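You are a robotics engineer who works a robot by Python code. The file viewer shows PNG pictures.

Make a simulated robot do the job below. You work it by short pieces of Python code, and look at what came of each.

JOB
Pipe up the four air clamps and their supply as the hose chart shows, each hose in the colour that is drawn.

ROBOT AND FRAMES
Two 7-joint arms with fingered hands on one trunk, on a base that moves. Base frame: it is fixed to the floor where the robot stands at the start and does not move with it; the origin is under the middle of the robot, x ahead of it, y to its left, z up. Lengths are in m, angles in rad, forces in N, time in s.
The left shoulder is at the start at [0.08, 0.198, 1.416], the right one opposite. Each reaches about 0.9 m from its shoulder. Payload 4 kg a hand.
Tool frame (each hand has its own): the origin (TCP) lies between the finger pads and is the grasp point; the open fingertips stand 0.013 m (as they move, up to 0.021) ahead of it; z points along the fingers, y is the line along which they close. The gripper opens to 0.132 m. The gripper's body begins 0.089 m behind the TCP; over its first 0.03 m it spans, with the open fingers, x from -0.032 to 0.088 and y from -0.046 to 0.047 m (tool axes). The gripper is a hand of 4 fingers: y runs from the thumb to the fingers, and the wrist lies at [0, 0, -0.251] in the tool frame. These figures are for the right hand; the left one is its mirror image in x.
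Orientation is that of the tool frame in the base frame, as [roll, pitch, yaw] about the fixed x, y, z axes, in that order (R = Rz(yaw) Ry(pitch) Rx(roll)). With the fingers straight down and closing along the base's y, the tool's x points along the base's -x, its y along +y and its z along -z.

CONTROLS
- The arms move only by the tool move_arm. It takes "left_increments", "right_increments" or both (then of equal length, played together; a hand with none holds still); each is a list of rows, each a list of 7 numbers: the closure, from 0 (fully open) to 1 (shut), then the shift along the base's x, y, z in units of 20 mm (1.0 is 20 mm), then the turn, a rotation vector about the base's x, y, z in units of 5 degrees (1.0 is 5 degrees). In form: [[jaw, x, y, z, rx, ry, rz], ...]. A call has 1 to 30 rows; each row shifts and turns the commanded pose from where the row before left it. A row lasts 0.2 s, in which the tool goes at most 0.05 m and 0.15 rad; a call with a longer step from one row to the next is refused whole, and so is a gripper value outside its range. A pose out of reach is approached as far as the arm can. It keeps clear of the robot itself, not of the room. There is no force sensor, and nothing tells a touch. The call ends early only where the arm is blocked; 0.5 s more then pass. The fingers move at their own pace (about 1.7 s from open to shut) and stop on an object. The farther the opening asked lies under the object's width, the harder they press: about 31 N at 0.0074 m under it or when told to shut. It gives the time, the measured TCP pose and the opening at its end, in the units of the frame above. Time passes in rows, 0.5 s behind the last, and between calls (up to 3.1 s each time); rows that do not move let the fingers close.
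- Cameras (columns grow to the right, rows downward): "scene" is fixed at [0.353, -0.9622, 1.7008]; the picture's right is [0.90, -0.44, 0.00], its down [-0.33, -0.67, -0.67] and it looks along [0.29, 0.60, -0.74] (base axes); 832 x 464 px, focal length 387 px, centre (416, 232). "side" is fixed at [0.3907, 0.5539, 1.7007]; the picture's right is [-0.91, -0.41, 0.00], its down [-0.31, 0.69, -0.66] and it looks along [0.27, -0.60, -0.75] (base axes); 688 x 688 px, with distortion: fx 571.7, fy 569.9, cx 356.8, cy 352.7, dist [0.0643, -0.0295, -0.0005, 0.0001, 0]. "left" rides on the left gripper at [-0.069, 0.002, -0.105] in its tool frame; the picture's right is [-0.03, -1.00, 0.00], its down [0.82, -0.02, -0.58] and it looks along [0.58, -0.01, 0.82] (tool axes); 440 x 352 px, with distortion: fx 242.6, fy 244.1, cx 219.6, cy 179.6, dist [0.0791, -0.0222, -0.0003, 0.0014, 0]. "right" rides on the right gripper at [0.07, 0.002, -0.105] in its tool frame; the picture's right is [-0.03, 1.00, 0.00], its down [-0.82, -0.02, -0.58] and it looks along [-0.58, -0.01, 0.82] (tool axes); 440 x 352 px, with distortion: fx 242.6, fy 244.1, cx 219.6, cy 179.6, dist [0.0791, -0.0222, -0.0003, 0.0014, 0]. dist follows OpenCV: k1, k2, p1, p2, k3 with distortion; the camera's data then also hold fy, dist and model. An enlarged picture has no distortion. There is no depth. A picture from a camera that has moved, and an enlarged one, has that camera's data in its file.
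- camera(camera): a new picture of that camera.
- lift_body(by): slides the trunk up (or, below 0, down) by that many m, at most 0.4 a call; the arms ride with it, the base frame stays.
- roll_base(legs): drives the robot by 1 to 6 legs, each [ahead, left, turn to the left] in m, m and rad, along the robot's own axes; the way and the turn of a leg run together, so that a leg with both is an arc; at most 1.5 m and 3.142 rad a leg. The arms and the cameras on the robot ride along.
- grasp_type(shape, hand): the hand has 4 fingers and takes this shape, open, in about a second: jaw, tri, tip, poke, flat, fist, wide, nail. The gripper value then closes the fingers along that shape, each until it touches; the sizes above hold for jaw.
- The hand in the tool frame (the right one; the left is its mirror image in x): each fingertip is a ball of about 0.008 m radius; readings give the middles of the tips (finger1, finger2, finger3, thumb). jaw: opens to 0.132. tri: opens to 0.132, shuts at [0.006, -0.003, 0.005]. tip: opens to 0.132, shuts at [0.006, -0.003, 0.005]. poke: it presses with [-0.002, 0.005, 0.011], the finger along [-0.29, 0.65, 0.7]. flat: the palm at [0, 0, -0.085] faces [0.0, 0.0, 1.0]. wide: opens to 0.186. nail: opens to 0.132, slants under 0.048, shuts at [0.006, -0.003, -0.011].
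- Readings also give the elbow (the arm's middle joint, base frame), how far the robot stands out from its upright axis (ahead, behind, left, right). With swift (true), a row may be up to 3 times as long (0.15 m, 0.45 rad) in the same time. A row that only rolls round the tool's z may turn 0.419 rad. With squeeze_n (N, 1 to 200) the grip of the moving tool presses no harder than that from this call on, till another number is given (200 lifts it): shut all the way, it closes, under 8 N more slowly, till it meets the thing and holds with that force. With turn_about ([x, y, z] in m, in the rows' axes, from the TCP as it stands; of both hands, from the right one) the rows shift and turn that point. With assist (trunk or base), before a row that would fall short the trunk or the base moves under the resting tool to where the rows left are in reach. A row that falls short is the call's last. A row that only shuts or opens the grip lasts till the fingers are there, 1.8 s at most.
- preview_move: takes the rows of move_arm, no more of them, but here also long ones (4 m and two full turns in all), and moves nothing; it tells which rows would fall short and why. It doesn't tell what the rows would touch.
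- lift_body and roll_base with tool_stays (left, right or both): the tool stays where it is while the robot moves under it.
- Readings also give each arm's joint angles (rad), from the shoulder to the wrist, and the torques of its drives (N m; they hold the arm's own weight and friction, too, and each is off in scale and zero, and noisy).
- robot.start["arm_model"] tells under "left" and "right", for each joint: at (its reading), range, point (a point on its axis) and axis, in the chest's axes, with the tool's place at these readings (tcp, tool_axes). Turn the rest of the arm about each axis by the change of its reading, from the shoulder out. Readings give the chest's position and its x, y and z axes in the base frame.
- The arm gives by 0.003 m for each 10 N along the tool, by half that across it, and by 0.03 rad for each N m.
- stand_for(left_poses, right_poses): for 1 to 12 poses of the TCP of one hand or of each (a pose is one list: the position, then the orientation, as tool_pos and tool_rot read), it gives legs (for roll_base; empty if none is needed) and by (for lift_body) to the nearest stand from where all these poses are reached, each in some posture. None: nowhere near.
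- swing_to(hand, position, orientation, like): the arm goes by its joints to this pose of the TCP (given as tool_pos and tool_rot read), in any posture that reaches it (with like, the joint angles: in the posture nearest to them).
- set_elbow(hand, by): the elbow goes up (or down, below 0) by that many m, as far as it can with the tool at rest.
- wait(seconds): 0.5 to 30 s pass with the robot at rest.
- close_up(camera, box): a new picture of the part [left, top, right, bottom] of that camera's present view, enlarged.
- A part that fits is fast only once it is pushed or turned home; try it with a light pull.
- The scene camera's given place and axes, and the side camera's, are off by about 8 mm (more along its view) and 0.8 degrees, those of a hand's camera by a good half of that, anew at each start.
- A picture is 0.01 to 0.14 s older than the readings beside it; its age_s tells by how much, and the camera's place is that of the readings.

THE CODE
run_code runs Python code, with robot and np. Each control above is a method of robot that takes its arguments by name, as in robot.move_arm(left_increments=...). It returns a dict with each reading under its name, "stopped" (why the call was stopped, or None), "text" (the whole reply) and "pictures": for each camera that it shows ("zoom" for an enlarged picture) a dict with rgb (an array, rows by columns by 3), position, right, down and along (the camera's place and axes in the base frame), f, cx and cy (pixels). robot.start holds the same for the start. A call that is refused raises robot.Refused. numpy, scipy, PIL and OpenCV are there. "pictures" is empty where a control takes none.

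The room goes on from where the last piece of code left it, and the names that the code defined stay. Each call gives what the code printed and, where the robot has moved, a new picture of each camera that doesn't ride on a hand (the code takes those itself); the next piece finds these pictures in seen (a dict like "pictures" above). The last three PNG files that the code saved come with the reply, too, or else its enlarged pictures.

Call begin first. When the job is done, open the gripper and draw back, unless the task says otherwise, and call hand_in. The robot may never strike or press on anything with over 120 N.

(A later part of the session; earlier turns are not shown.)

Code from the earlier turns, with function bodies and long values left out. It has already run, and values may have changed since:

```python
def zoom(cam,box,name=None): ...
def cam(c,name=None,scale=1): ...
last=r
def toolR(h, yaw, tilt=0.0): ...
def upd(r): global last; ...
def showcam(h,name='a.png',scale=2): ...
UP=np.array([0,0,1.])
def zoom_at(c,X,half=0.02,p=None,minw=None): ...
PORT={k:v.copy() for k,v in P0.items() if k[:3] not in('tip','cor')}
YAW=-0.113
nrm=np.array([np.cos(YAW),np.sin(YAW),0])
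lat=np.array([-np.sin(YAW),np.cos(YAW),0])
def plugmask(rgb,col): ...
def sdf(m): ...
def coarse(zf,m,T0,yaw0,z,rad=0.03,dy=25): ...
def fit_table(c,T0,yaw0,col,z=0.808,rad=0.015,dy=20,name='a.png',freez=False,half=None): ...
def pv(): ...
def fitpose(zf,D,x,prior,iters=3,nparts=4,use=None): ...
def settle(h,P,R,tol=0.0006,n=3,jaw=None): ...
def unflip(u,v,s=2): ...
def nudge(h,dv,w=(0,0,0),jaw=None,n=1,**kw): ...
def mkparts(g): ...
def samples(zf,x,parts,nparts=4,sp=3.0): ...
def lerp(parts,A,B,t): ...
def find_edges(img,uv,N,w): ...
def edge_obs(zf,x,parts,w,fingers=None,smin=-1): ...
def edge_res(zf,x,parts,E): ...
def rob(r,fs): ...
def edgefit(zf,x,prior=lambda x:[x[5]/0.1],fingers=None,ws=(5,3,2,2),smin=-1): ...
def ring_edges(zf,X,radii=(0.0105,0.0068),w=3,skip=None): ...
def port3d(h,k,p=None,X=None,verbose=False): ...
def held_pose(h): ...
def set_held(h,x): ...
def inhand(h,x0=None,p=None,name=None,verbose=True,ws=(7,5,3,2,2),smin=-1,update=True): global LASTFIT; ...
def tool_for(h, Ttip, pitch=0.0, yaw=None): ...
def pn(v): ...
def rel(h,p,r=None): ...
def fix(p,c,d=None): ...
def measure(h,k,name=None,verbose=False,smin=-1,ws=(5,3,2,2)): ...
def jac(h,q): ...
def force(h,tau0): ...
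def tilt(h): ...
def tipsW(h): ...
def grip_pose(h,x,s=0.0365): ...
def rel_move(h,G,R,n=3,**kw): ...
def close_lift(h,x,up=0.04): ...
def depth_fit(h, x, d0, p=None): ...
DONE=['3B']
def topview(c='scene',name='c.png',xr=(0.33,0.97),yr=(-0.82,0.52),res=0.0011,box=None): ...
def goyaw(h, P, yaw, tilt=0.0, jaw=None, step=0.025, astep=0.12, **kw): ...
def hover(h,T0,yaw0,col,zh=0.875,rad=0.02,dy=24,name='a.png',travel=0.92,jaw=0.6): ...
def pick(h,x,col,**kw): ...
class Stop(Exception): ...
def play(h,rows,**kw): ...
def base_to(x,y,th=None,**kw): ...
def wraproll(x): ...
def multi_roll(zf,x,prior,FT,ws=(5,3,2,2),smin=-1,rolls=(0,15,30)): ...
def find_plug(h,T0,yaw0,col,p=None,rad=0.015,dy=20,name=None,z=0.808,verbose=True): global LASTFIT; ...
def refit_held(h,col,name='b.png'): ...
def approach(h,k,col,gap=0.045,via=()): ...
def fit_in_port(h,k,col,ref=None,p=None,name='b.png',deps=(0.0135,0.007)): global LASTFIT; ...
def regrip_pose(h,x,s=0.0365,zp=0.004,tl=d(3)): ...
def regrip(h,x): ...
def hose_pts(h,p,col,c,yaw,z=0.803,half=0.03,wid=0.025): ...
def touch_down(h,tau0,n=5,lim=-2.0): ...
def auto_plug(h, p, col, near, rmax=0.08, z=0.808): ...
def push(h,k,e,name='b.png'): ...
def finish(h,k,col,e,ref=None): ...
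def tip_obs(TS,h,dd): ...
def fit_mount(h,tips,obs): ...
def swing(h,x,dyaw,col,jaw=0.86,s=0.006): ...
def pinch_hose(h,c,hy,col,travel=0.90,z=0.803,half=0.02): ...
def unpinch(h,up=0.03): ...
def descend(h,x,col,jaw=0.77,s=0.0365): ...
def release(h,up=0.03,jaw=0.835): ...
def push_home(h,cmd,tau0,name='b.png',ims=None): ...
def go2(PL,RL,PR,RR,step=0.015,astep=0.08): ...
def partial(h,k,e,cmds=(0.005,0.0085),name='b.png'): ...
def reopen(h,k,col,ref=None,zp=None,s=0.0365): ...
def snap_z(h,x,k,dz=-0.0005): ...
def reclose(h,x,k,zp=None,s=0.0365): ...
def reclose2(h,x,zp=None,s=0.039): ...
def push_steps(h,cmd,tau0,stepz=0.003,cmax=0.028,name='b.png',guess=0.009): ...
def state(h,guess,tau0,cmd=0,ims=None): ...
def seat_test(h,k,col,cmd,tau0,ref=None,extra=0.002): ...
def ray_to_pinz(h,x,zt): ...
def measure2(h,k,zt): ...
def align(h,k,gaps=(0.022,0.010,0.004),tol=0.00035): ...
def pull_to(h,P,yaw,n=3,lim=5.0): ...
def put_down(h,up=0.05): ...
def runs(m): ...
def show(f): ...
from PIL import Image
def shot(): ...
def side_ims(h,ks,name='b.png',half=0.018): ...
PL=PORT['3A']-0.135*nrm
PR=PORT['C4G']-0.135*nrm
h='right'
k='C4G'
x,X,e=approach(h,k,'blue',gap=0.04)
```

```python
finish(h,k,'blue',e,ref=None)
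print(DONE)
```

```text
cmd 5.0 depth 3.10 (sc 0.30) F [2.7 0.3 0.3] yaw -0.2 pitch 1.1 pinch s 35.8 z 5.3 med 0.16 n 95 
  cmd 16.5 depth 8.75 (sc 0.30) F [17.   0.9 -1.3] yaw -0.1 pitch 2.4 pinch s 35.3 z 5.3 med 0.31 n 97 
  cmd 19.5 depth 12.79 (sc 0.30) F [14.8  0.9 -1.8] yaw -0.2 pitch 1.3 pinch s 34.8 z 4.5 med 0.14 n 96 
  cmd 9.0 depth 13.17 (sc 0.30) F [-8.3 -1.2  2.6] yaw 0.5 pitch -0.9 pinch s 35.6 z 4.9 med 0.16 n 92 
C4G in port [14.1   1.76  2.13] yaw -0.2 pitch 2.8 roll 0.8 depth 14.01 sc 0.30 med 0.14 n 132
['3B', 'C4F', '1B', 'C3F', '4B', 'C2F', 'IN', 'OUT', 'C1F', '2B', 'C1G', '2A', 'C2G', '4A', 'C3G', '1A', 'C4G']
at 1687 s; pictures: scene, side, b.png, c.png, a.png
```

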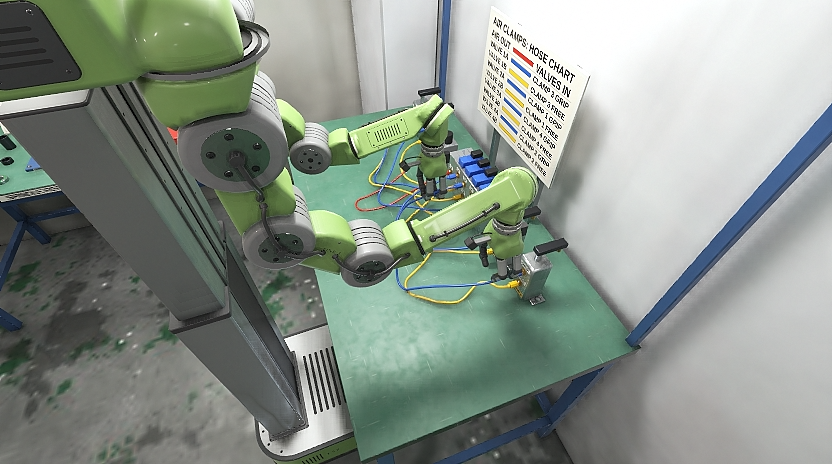

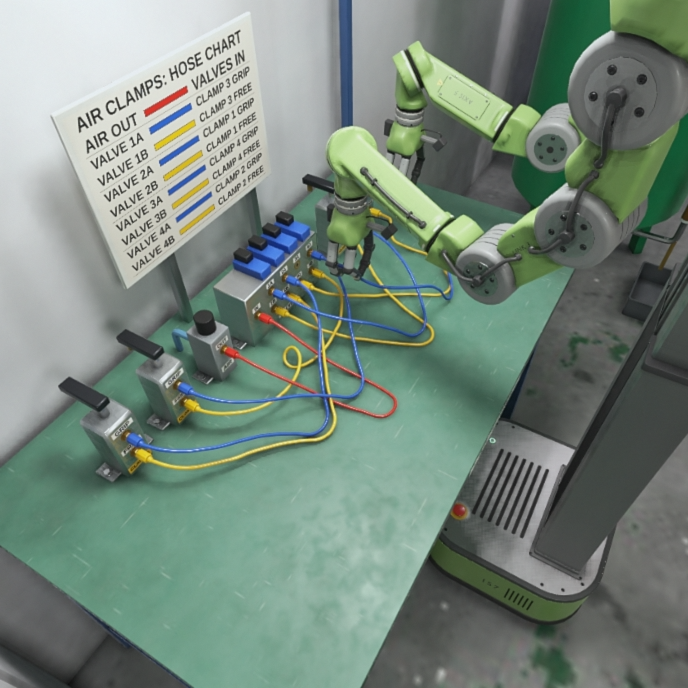

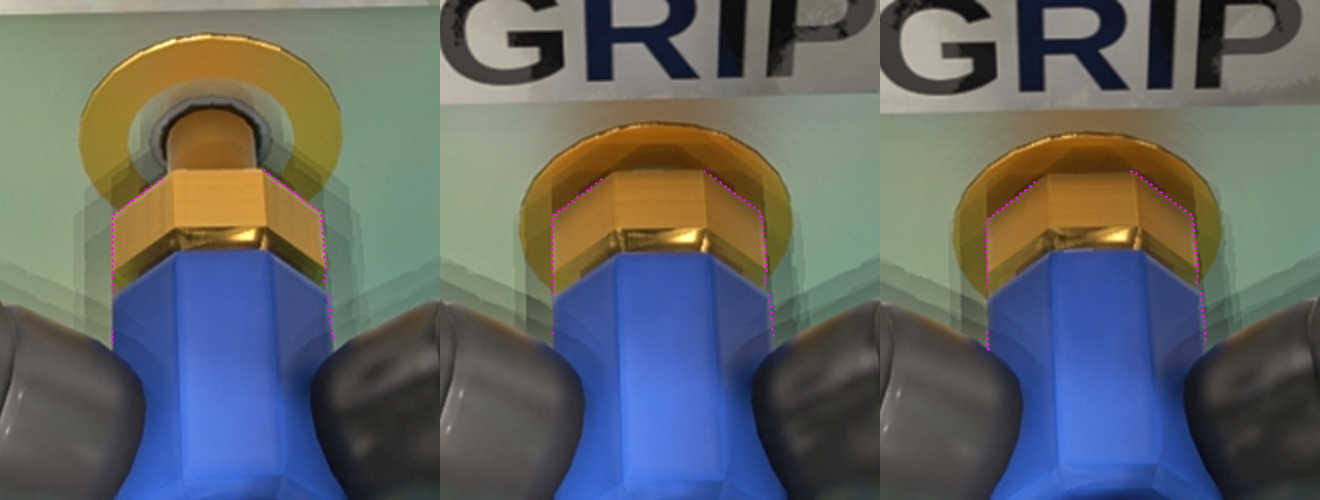

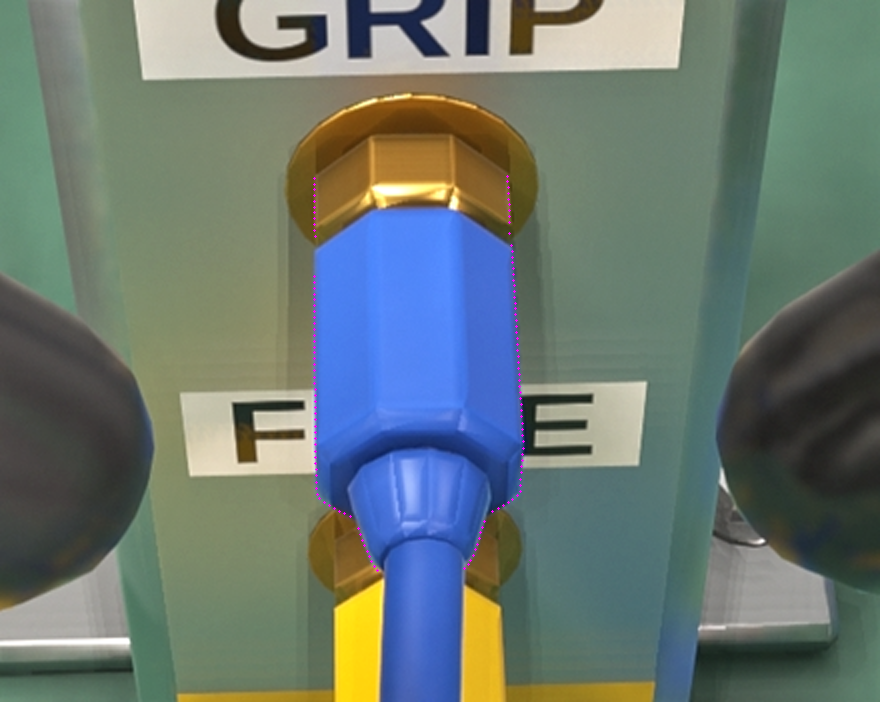

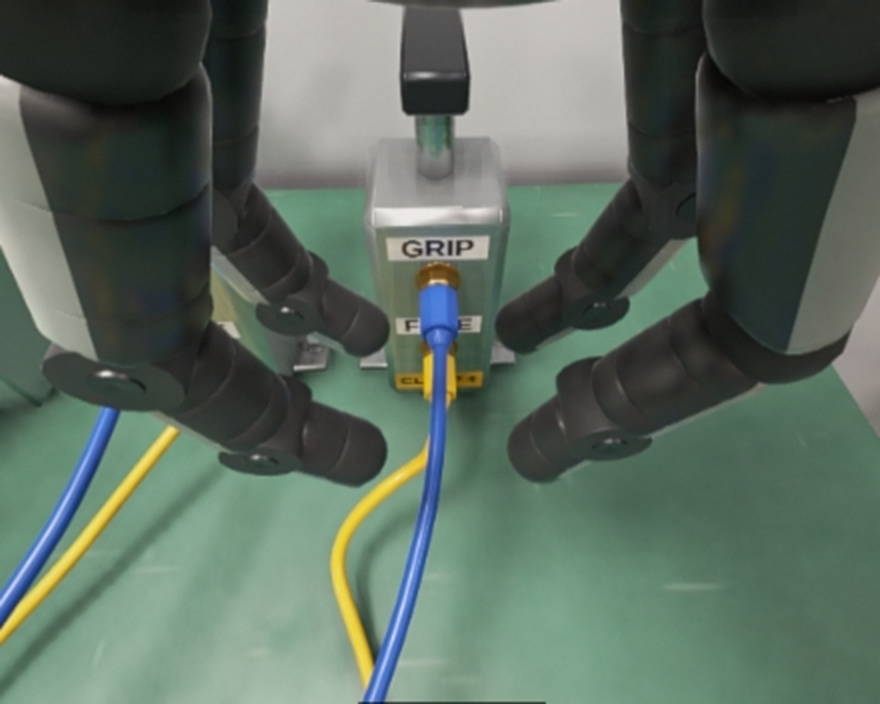

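```python
goyaw('right',np.array([0.70,-0.60,0.965]),YAW,step=0.015)
h='left';k='3A'
P=PORT[k]-0.088*nrm; P[2]=0.925
goyaw(h,P,YAW,step=0.008)
showcam(h,'c.png')
zoom('side',(250,200,420,370),'z.png')
zoom('scene',(400,160,520,240),'a.png')
```

```text
right at [ 0.7    -0.6004  0.9649] err [ 0.  -0.4 -0.1] rot err [ 0.0075 -0.2316 -0.2058] q [0.157, -0.192, 0.705, 1.431, 2.138, 2.524, 0.431]
left at [ 0.8024 -0.2449  0.9232] err [-0.702 -0.168 -1.8  ] rot err [ 0.0907 -0.0102  0.0573] q [-0.206, 0.204, 0.307, 1.299, 2.316, 2.276, 0.935]
at 1691 s; pictures: scene, side, c.png, z.png, a.png
```

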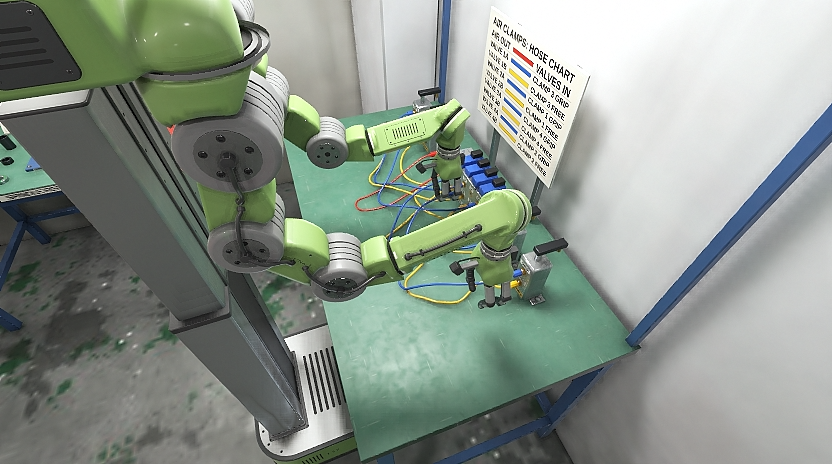

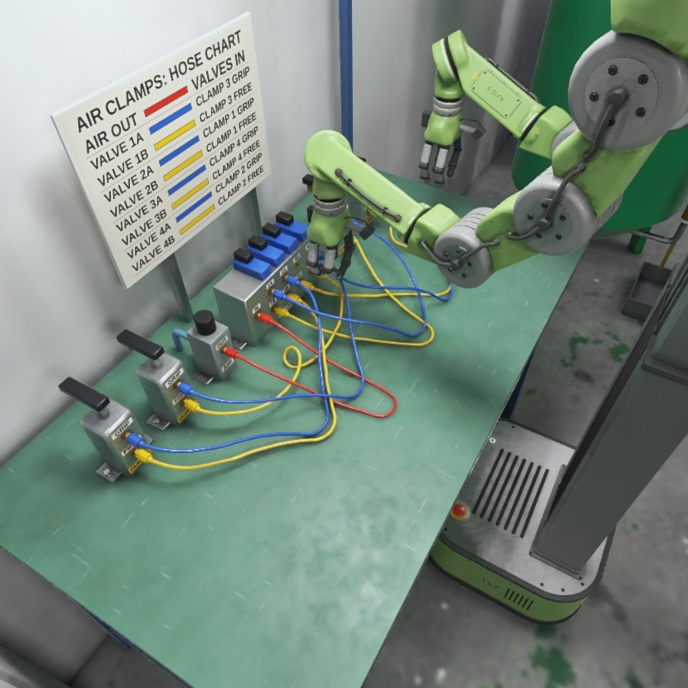

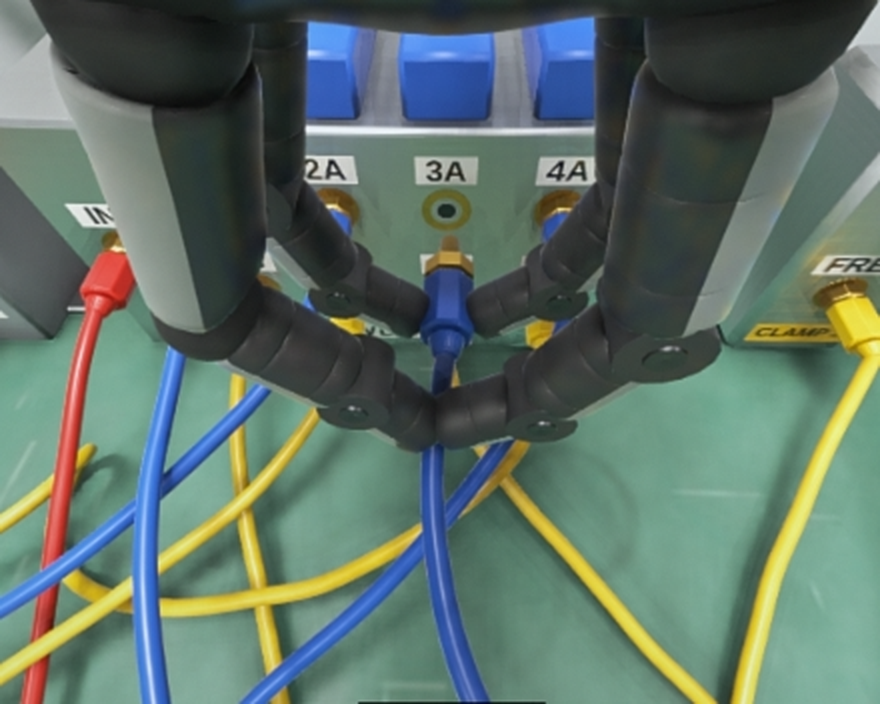

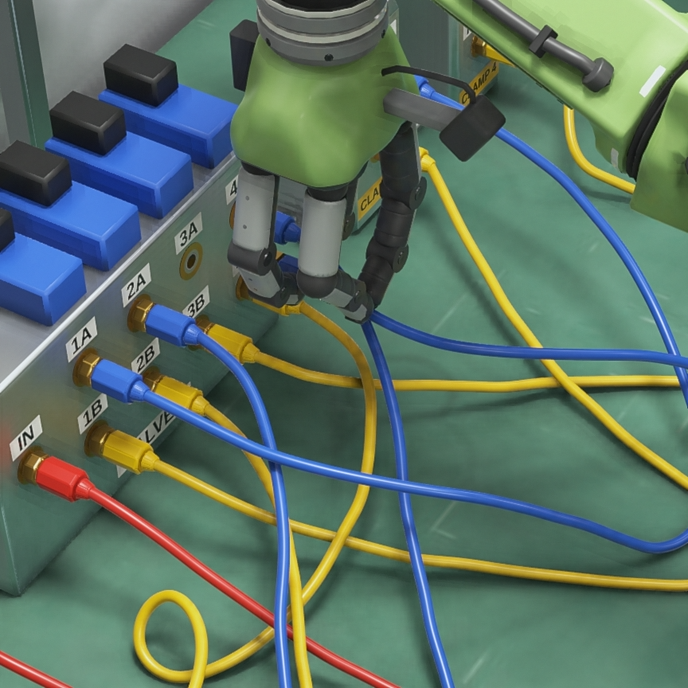

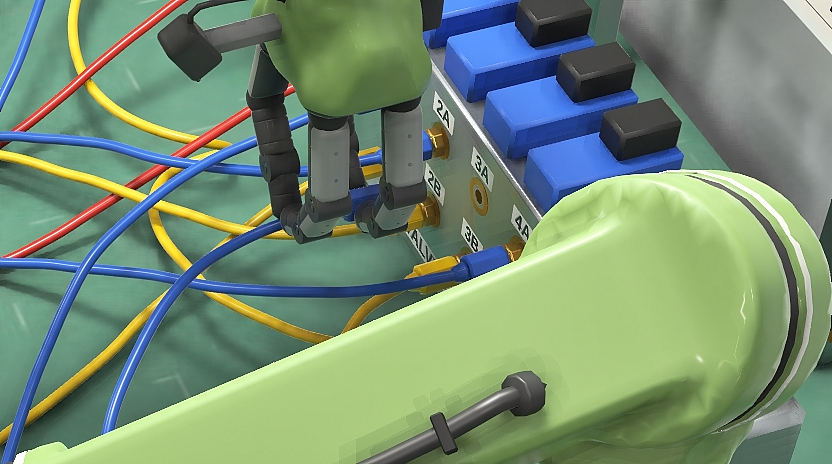

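```python
x,X,e=approach(h,k,'blue',gap=0.032)
print(e)
showcam(h,'c.png')
zoom('side',(250,200,420,370),'z.png')
zoom('scene',(400,160,520,240),'a.png')
```

```text
left at [ 0.8049 -0.2457  0.9089] err [ 0.5752 -0.2144  1.5087] rot err [-0.0218  0.1214  0.0234] q [-0.208, 0.199, 0.265, 1.312, 2.379, 2.168, 1.016]
plug ypr [-6.6 -0.5 47.3] in tool tip [53.6  0.1  8.8] pinch s 35.7 y -0.4 z 7.3 relpitch -2.4 med 0.18 n 135
3A tip-port [-33.6   -1.81   4.19] yaw -0.1 pitch -0.5 | pinch s 35.7 y -0.4 z 7.3 med 0.17 n 135 | port [ 1.29  1.67 -2.34] [96, 96]
3A tip-port [-22.19  -0.03  -0.16] yaw -0.1 pitch -0.5 | pinch s 35.9 y -0.4 z 7.5 med 0.19 n 132 | port [ 0.98  0.56 -2.59] [96, 96]
3A tip-port [-9.23  0.17  0.41] yaw -0.1 pitch 0.0 | pinch s 36.2 y -0.4 z 7.9 med 0.30 n 135 | port [ 0.92  0.25 -2.21] [84, 86]
3A tip-port [-4.18 -0.21  0.1 ] yaw -0.1 pitch 0.1 | pinch s 36.2 y -0.4 z 7.9 med 0.20 n 136 | port [ 2.36  1.88 -1.87] [83, 77]
[-0.0042  0.0003  0.0001]
at 1696 s; pictures: scene, side, c.png, z.png, a.png
```

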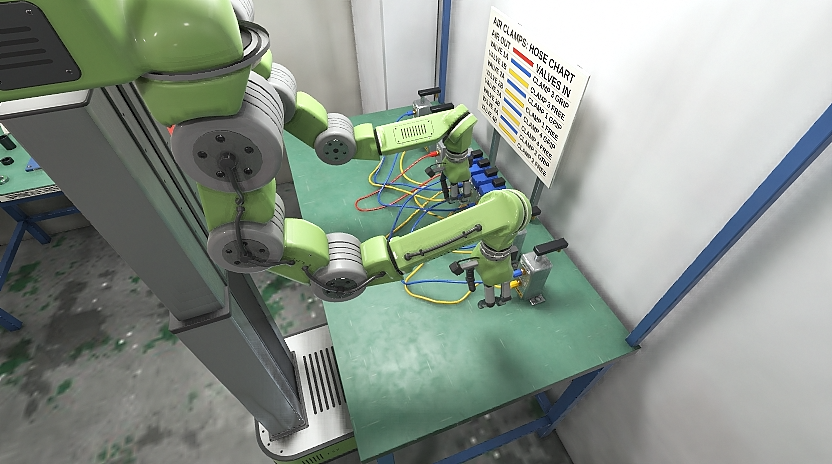

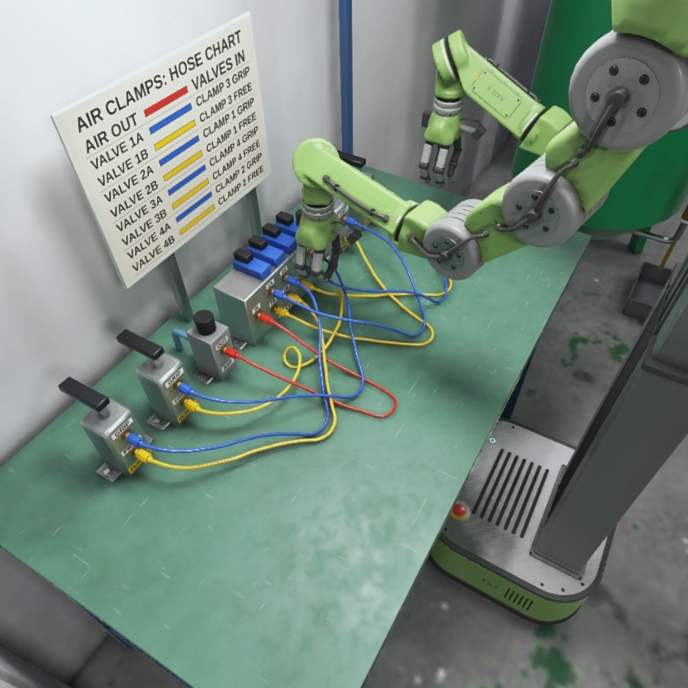

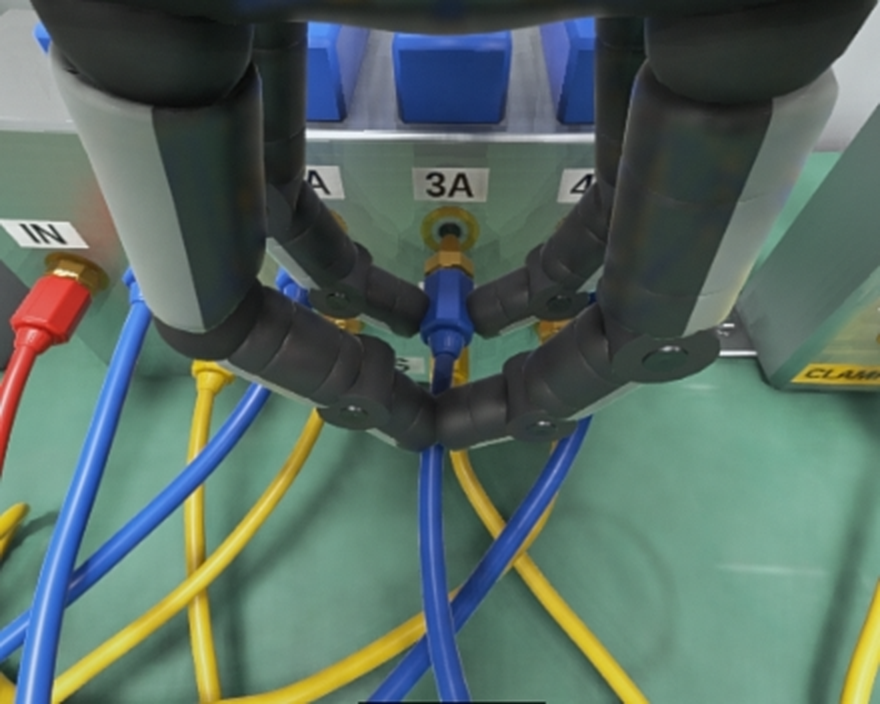

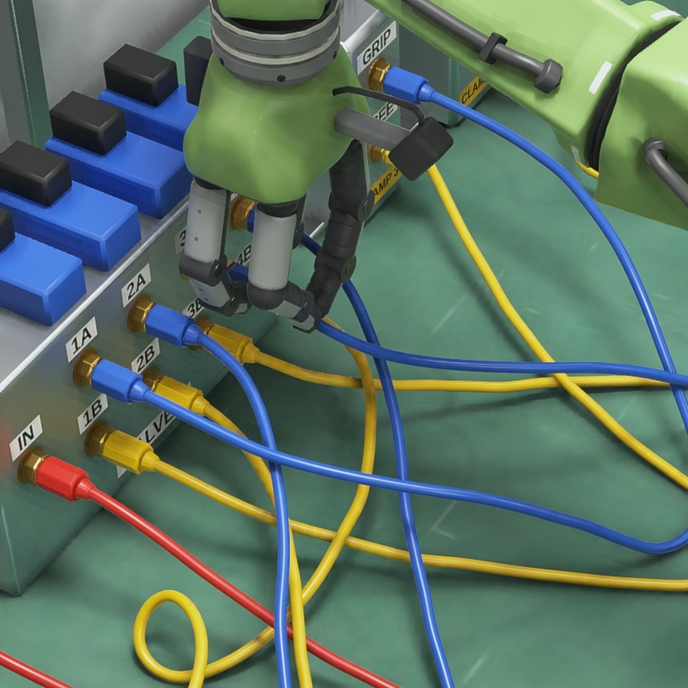

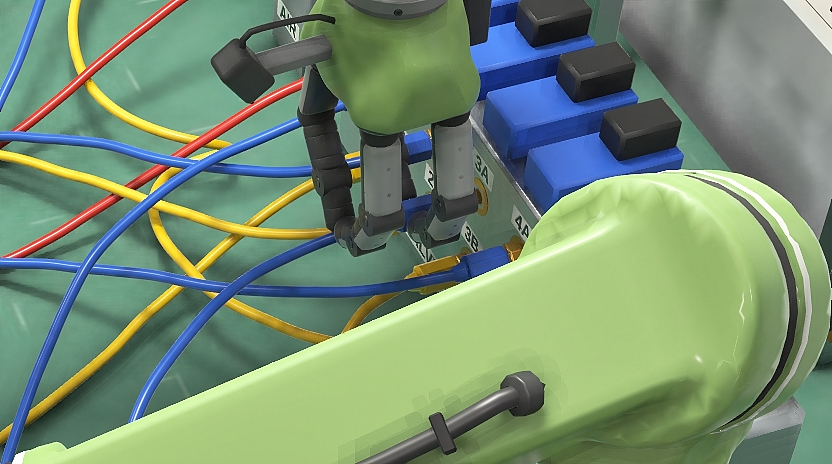

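```python
finish(h,k,'blue',e,ref=None)
print(DONE)
```

```text
cmd 5.0 depth 3.09 (sc 0.30) F [ 3.6  0.  -0. ] yaw -0.0 pitch -0.0 pinch s 35.9 z 7.5 med 0.20 n 102 
  cmd 16.5 depth 8.55 (sc 0.30) F [19.  -1.  -4.7] yaw 0.3 pitch 2.6 pinch s 35.6 z 7.7 med 0.14 n 105 
  cmd 19.5 depth 13.01 (sc 0.30) F [16.  -0.5 -3.4] yaw 0.2 pitch 1.6 pinch s 35.4 z 7.5 med 0.17 n 101 
  cmd 11.0 depth 13.21 (sc 0.30) F [-5.7 -0.3  3.3] yaw -0.2 pitch 0.5 pinch s 36.1 z 7.8 med 0.17 n 103 
3A in port [14.06  0.22 -1.13] yaw 0.1 pitch 4.3 roll 2.2 depth 14.14 sc 0.30 med 0.10 n 131
['3B', 'C4F', '1B', 'C3F', '4B', 'C2F', 'IN', 'OUT', 'C1F', '2B', 'C1G', '2A', 'C2G', '4A', 'C3G', '1A', 'C4G', '3A']
at 1708 s; pictures: scene, side, b.png, c.png, a.png
```

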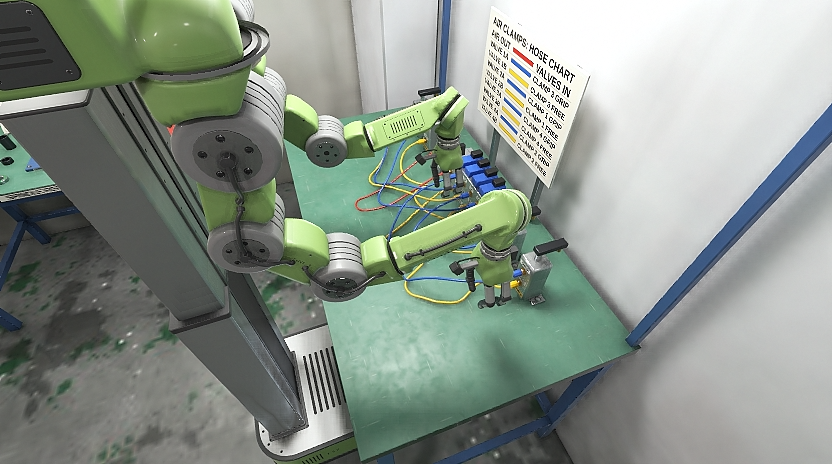

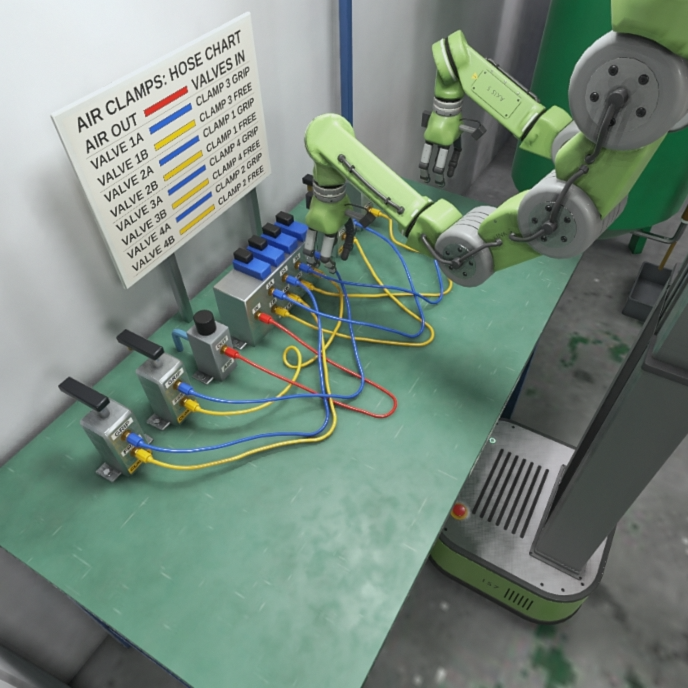

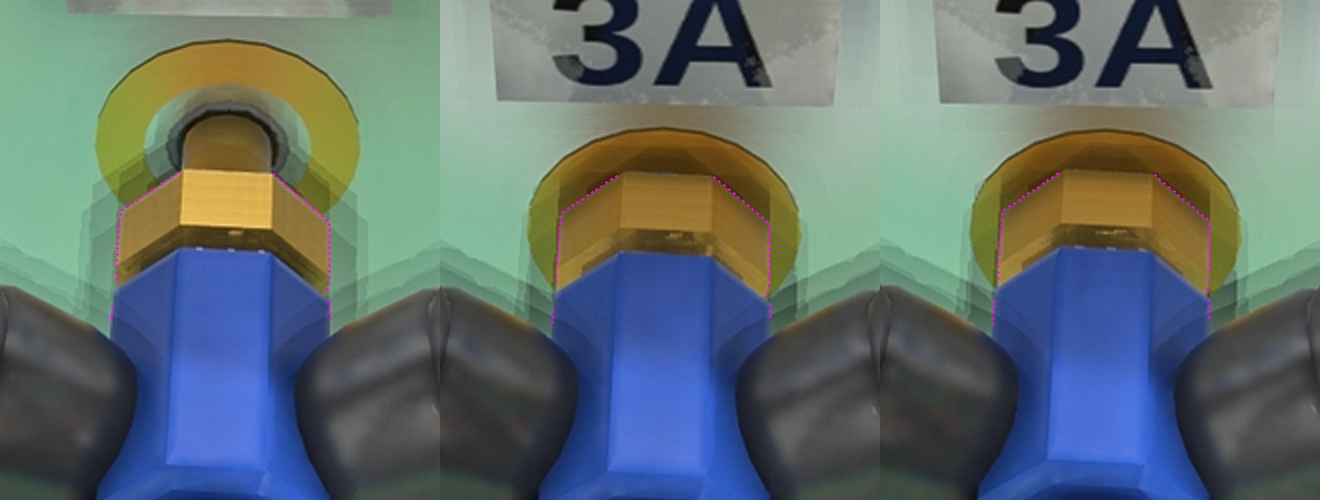

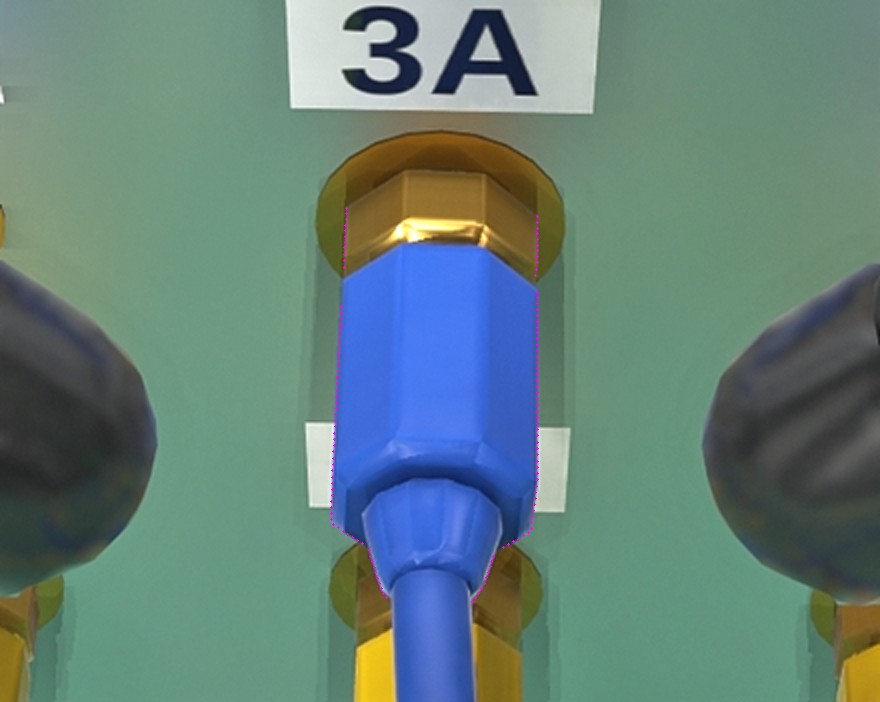

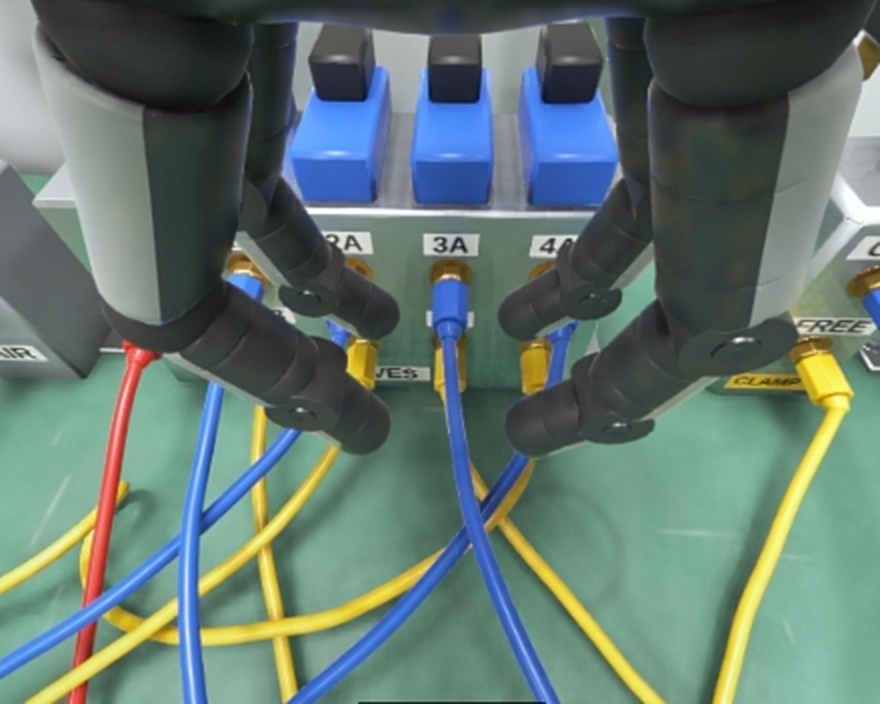

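```python
from PIL import ImageDraw
def tiles(h,ks,half=0.024):
    p=cam(h); out=[]
    for q in ks:
        z=zoom_at(h,PORT[q]-0.008*nrm+0.004*UP,half,p)
        im=Image.fromarray(np.array(z['rgb'])[::-1,::-1]).resize((440,352))
        ImageDraw.Draw(im).text((4,4),q,fill=(255,0,255))
        out.append(np.array(im))
    return out
def sheet(ts,name,nc=3):
    while len(ts)%nc: ts=ts+[np.zeros_like(ts[0])]
    Image.fromarray(np.vstack([np.hstack(ts[i:i+nc]) for i in range(0,len(ts),nc)])).save(name)
T={}
def look(h,latpos,ks,back=0.15,z=0.965):
    P=latpos-back*nrm; P=np.r_[P[:2],z]
    goyaw(h,P,YAW,jaw=0.3,step=0.015)
    upd(robot.wait(seconds=0.5))
    for q,t in zip(ks,tiles(h,ks)): T[q]=t
goyaw('left',np.r_[(PORT['3A']-0.15*nrm)[:2],0.965],YAW,step=0.012)
look('left',(PORT['3A']+PORT['4A'])/2,['3A','3B','4A','4B'])
look('left',(PORT['1A']+PORT['2A'])/2,['1A','1B','2A','2B','IN'])
look('right',(PORT['C4G'])+0.035*lat,['C4G','C4F'])
look('right',(PORT['C3G'])-0.035*lat,['C3G','C3F'])
sheet([T[q] for q in ['IN','1A','2A','1B','2B','3B','3A','4A','4B']],'a.png')
sheet([T[q] for q in ['C3G','C4G','C3F','C4F']],'b.png',2)
```

```text
left at [ 0.7407 -0.2367  0.965 ] err [-0.7974  1.0409  0.    ] rot err [ 0.2355 -0.2575 -0.0568] q [-0.23, -0.072, 0.541, 1.503, 2.091, 2.58, 0.738]
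left at [ 0.7393 -0.2626  0.9662] err [ 0.4951 -1.4671  1.2   ] rot err [0.03   0.5732 0.1721] q [-0.288, -0.037, 0.527, 1.475, 2.086, 2.595, 0.787]
left at [ 0.7491 -0.1659  0.9638] err [-0.5005  1.6529 -1.2   ] rot err [-0.1036 -0.1036 -0.0001] q [-0.047, -0.117, 0.578, 1.504, 2.098, 2.576, 0.557]
right at [ 0.7117 -0.5083  0.9644] err [ 0.9852  0.9056 -0.6   ] rot err [-0.2292  0.3143  0.024 ] q [-0.089, -0.168, 0.67, 1.45, 2.103, 2.56, 0.642]
right at [ 0.7176 -0.4584  0.9665] err [1.1109 0.7885 1.5   ] rot err [0.1164 0.2175 0.0805] q [-0.211, -0.126, 0.63, 1.452, 2.112, 2.56, 0.766]
at 1718 s; pictures: scene, side, a.png, b.png
```

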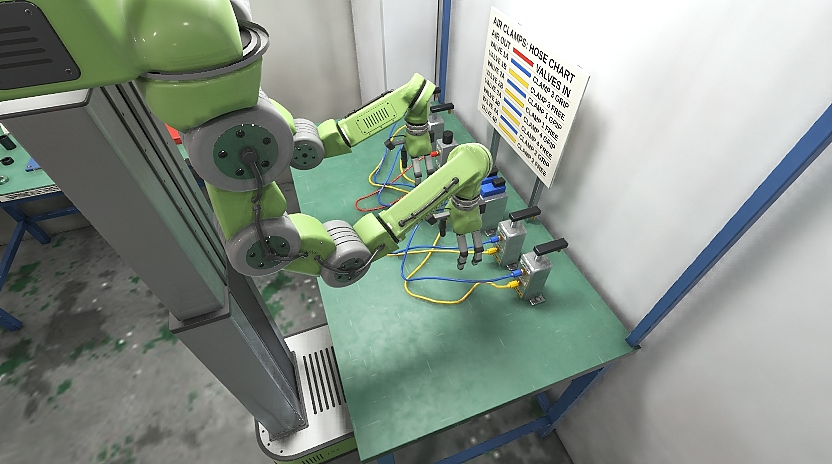

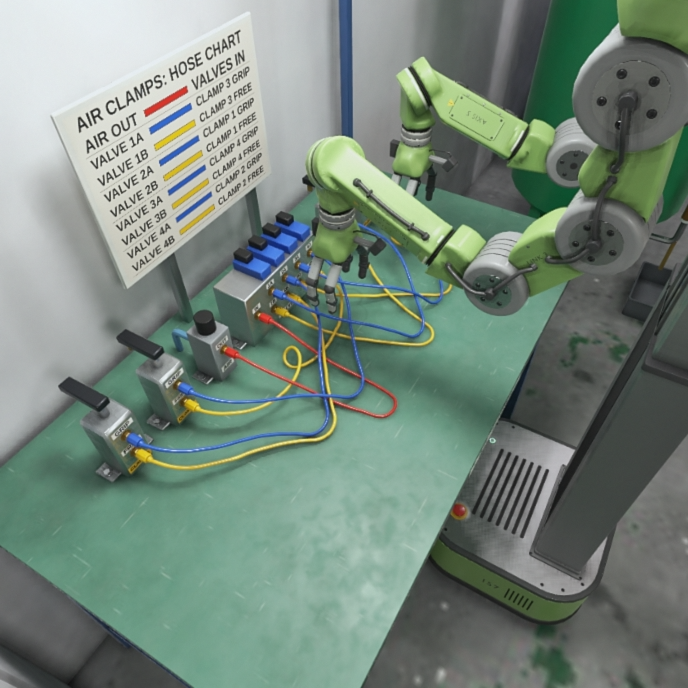

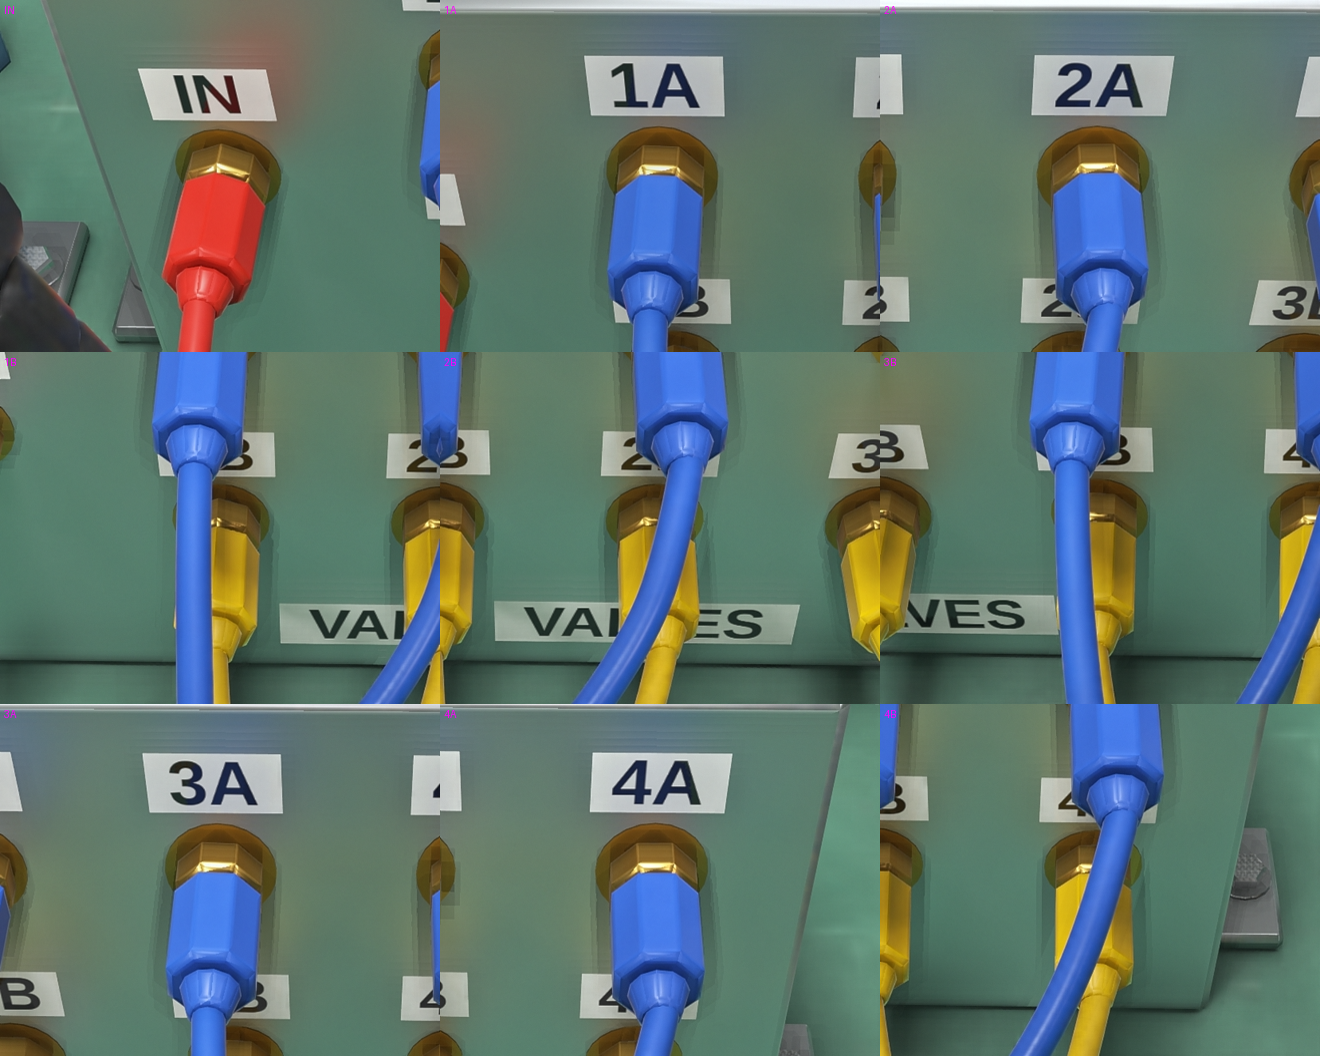

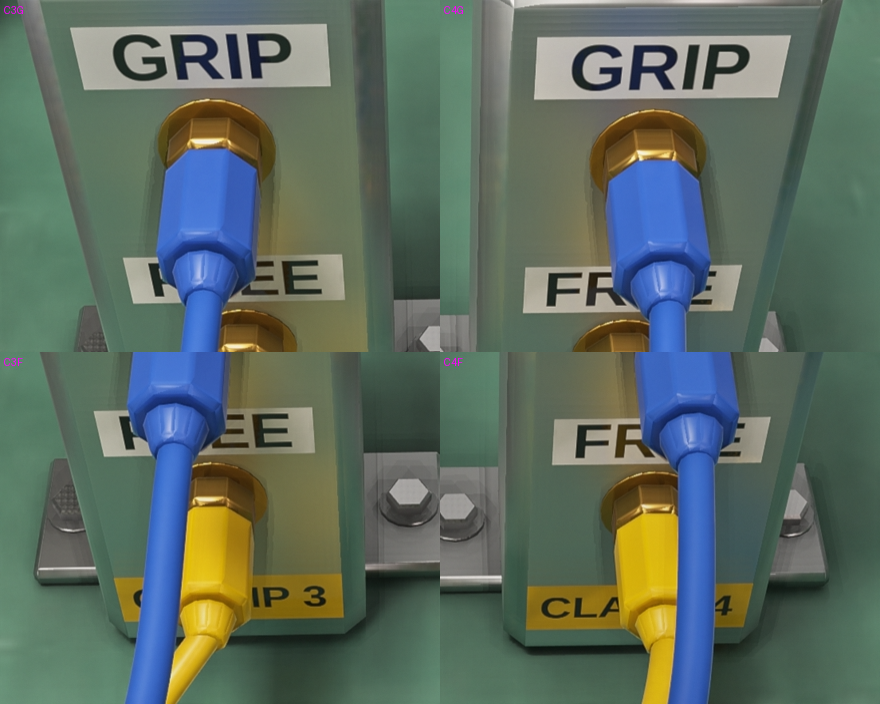

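```python
base_to(0.29,-0.05)
look('left',PORT['OUT'],['OUT'])
look('left',PORT['C2G']-0.035*lat,['C2G','C2F'])
look('left',PORT['C1G']-0.035*lat,['C1G','C1F'])
sheet([T[q] for q in ['C1G','C2G','OUT','C1F','C2F']],'b.png',3)
```

```text
base [0.2889, -0.051, -0.095] L [0.7719, 0.0845, 0.9648] R [0.7388, -0.2093, 0.9664]
left at [0.7692 0.0099 0.9667] err [-0.904  -2.7796  1.7   ] rot err [ 0.0211 -0.1176  0.2292] q [-0.23, -0.044, 0.532, 1.482, 2.089, 2.583, 0.735]
left at [0.7791 0.0985 0.9647] err [-0.3667  1.4119 -0.3   ] rot err [-0.0906  0.0106 -0.4011] q [-0.005, -0.094, 0.578, 1.48, 2.101, 2.573, 0.51]
left at [0.7931 0.2164 0.9644] err [ 0.8917  0.6505 -0.6   ] rot err [-0.0774  0.1243 -0.2864] q [0.288, -0.045, 0.59, 1.396, 2.143, 2.52, 0.26]
at 1727 s; pictures: scene, side, b.png
```

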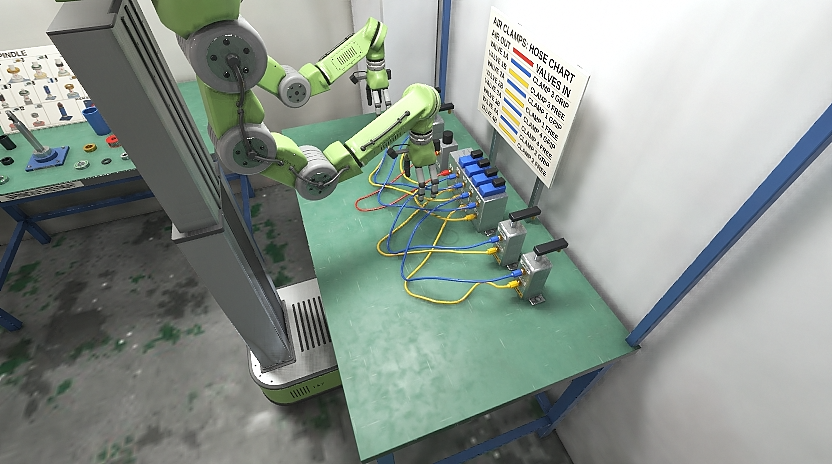

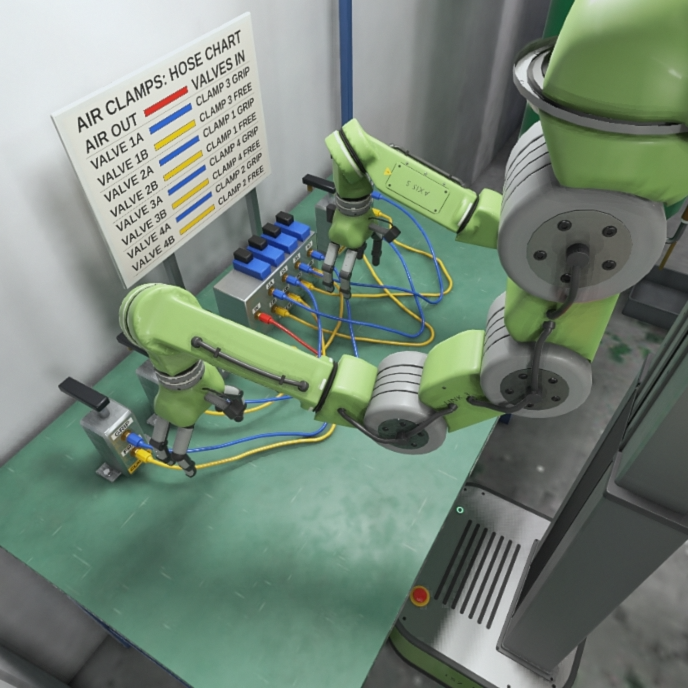

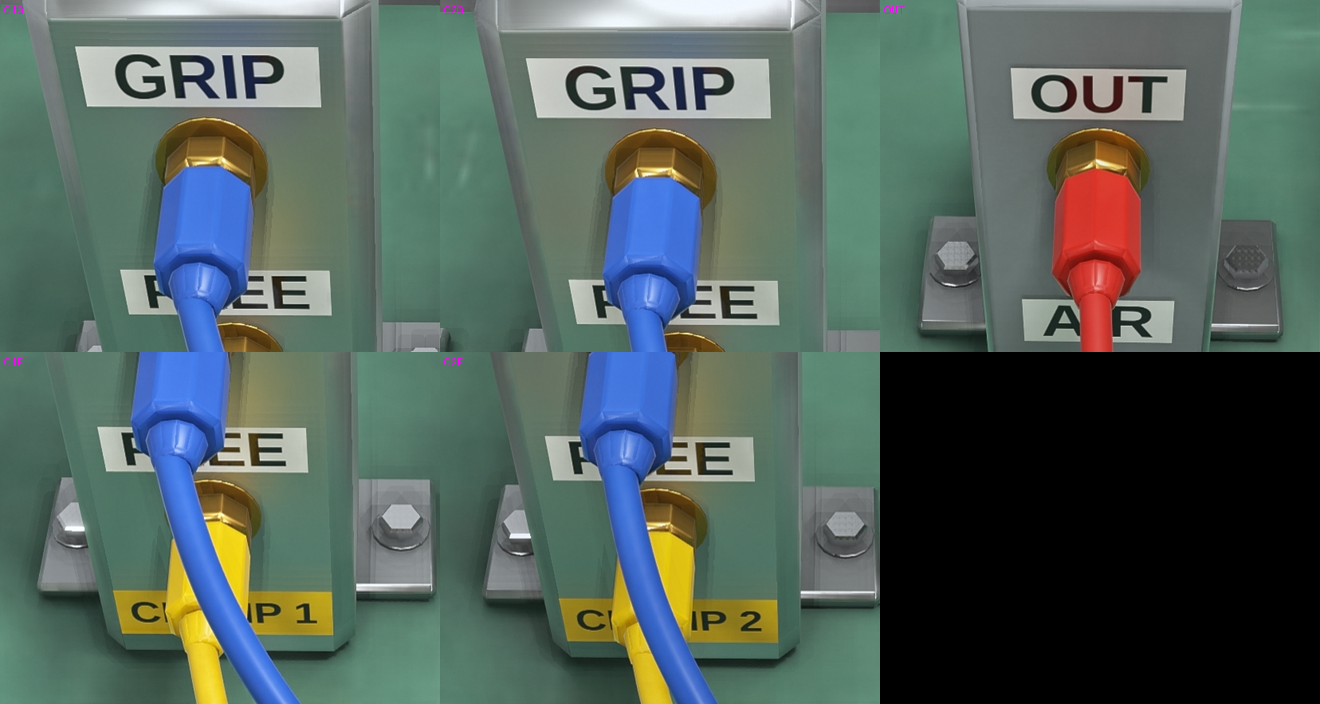

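```python
base_to(0.02,-0.05)
goyaw('left',np.array([0.45,0.20,0.97]),YAW,jaw=0.0)
goyaw('right',np.array([0.42,-0.27,0.97]),YAW,jaw=0.0)
upd(robot.wait(seconds=3))
zoom('side',(40,5,290,295),'a.png')
zoom('side',(60,150,480,500),'b.png')
zoom('scene',(340,95,580,315),'c.png')
print({k:last[k] for k in last if 'open' in k})
```

```text
base [0.026, -0.052, -0.092] L [0.5244, 0.216, 0.9652] R [0.4716, -0.2094, 0.9664]
left at [0.4508 0.201  0.9727] err [0.8 1.  2.7] rot err [ 0.0775 -0.1243 -0.2291] q [0.283, -0.347, 0.726, 1.613, 2.047, 2.635, 0.171]
right at [ 0.4195 -0.2699  0.9736] err [-0.5  0.1  3.6] rot err [ 0.0402  0.0531 -0.0913] q [-0.047, -0.365, 0.754, 1.595, 2.059, 2.625, 0.559]
{}
at 1736 s; pictures: scene, side, a.png, b.png, c.png
```

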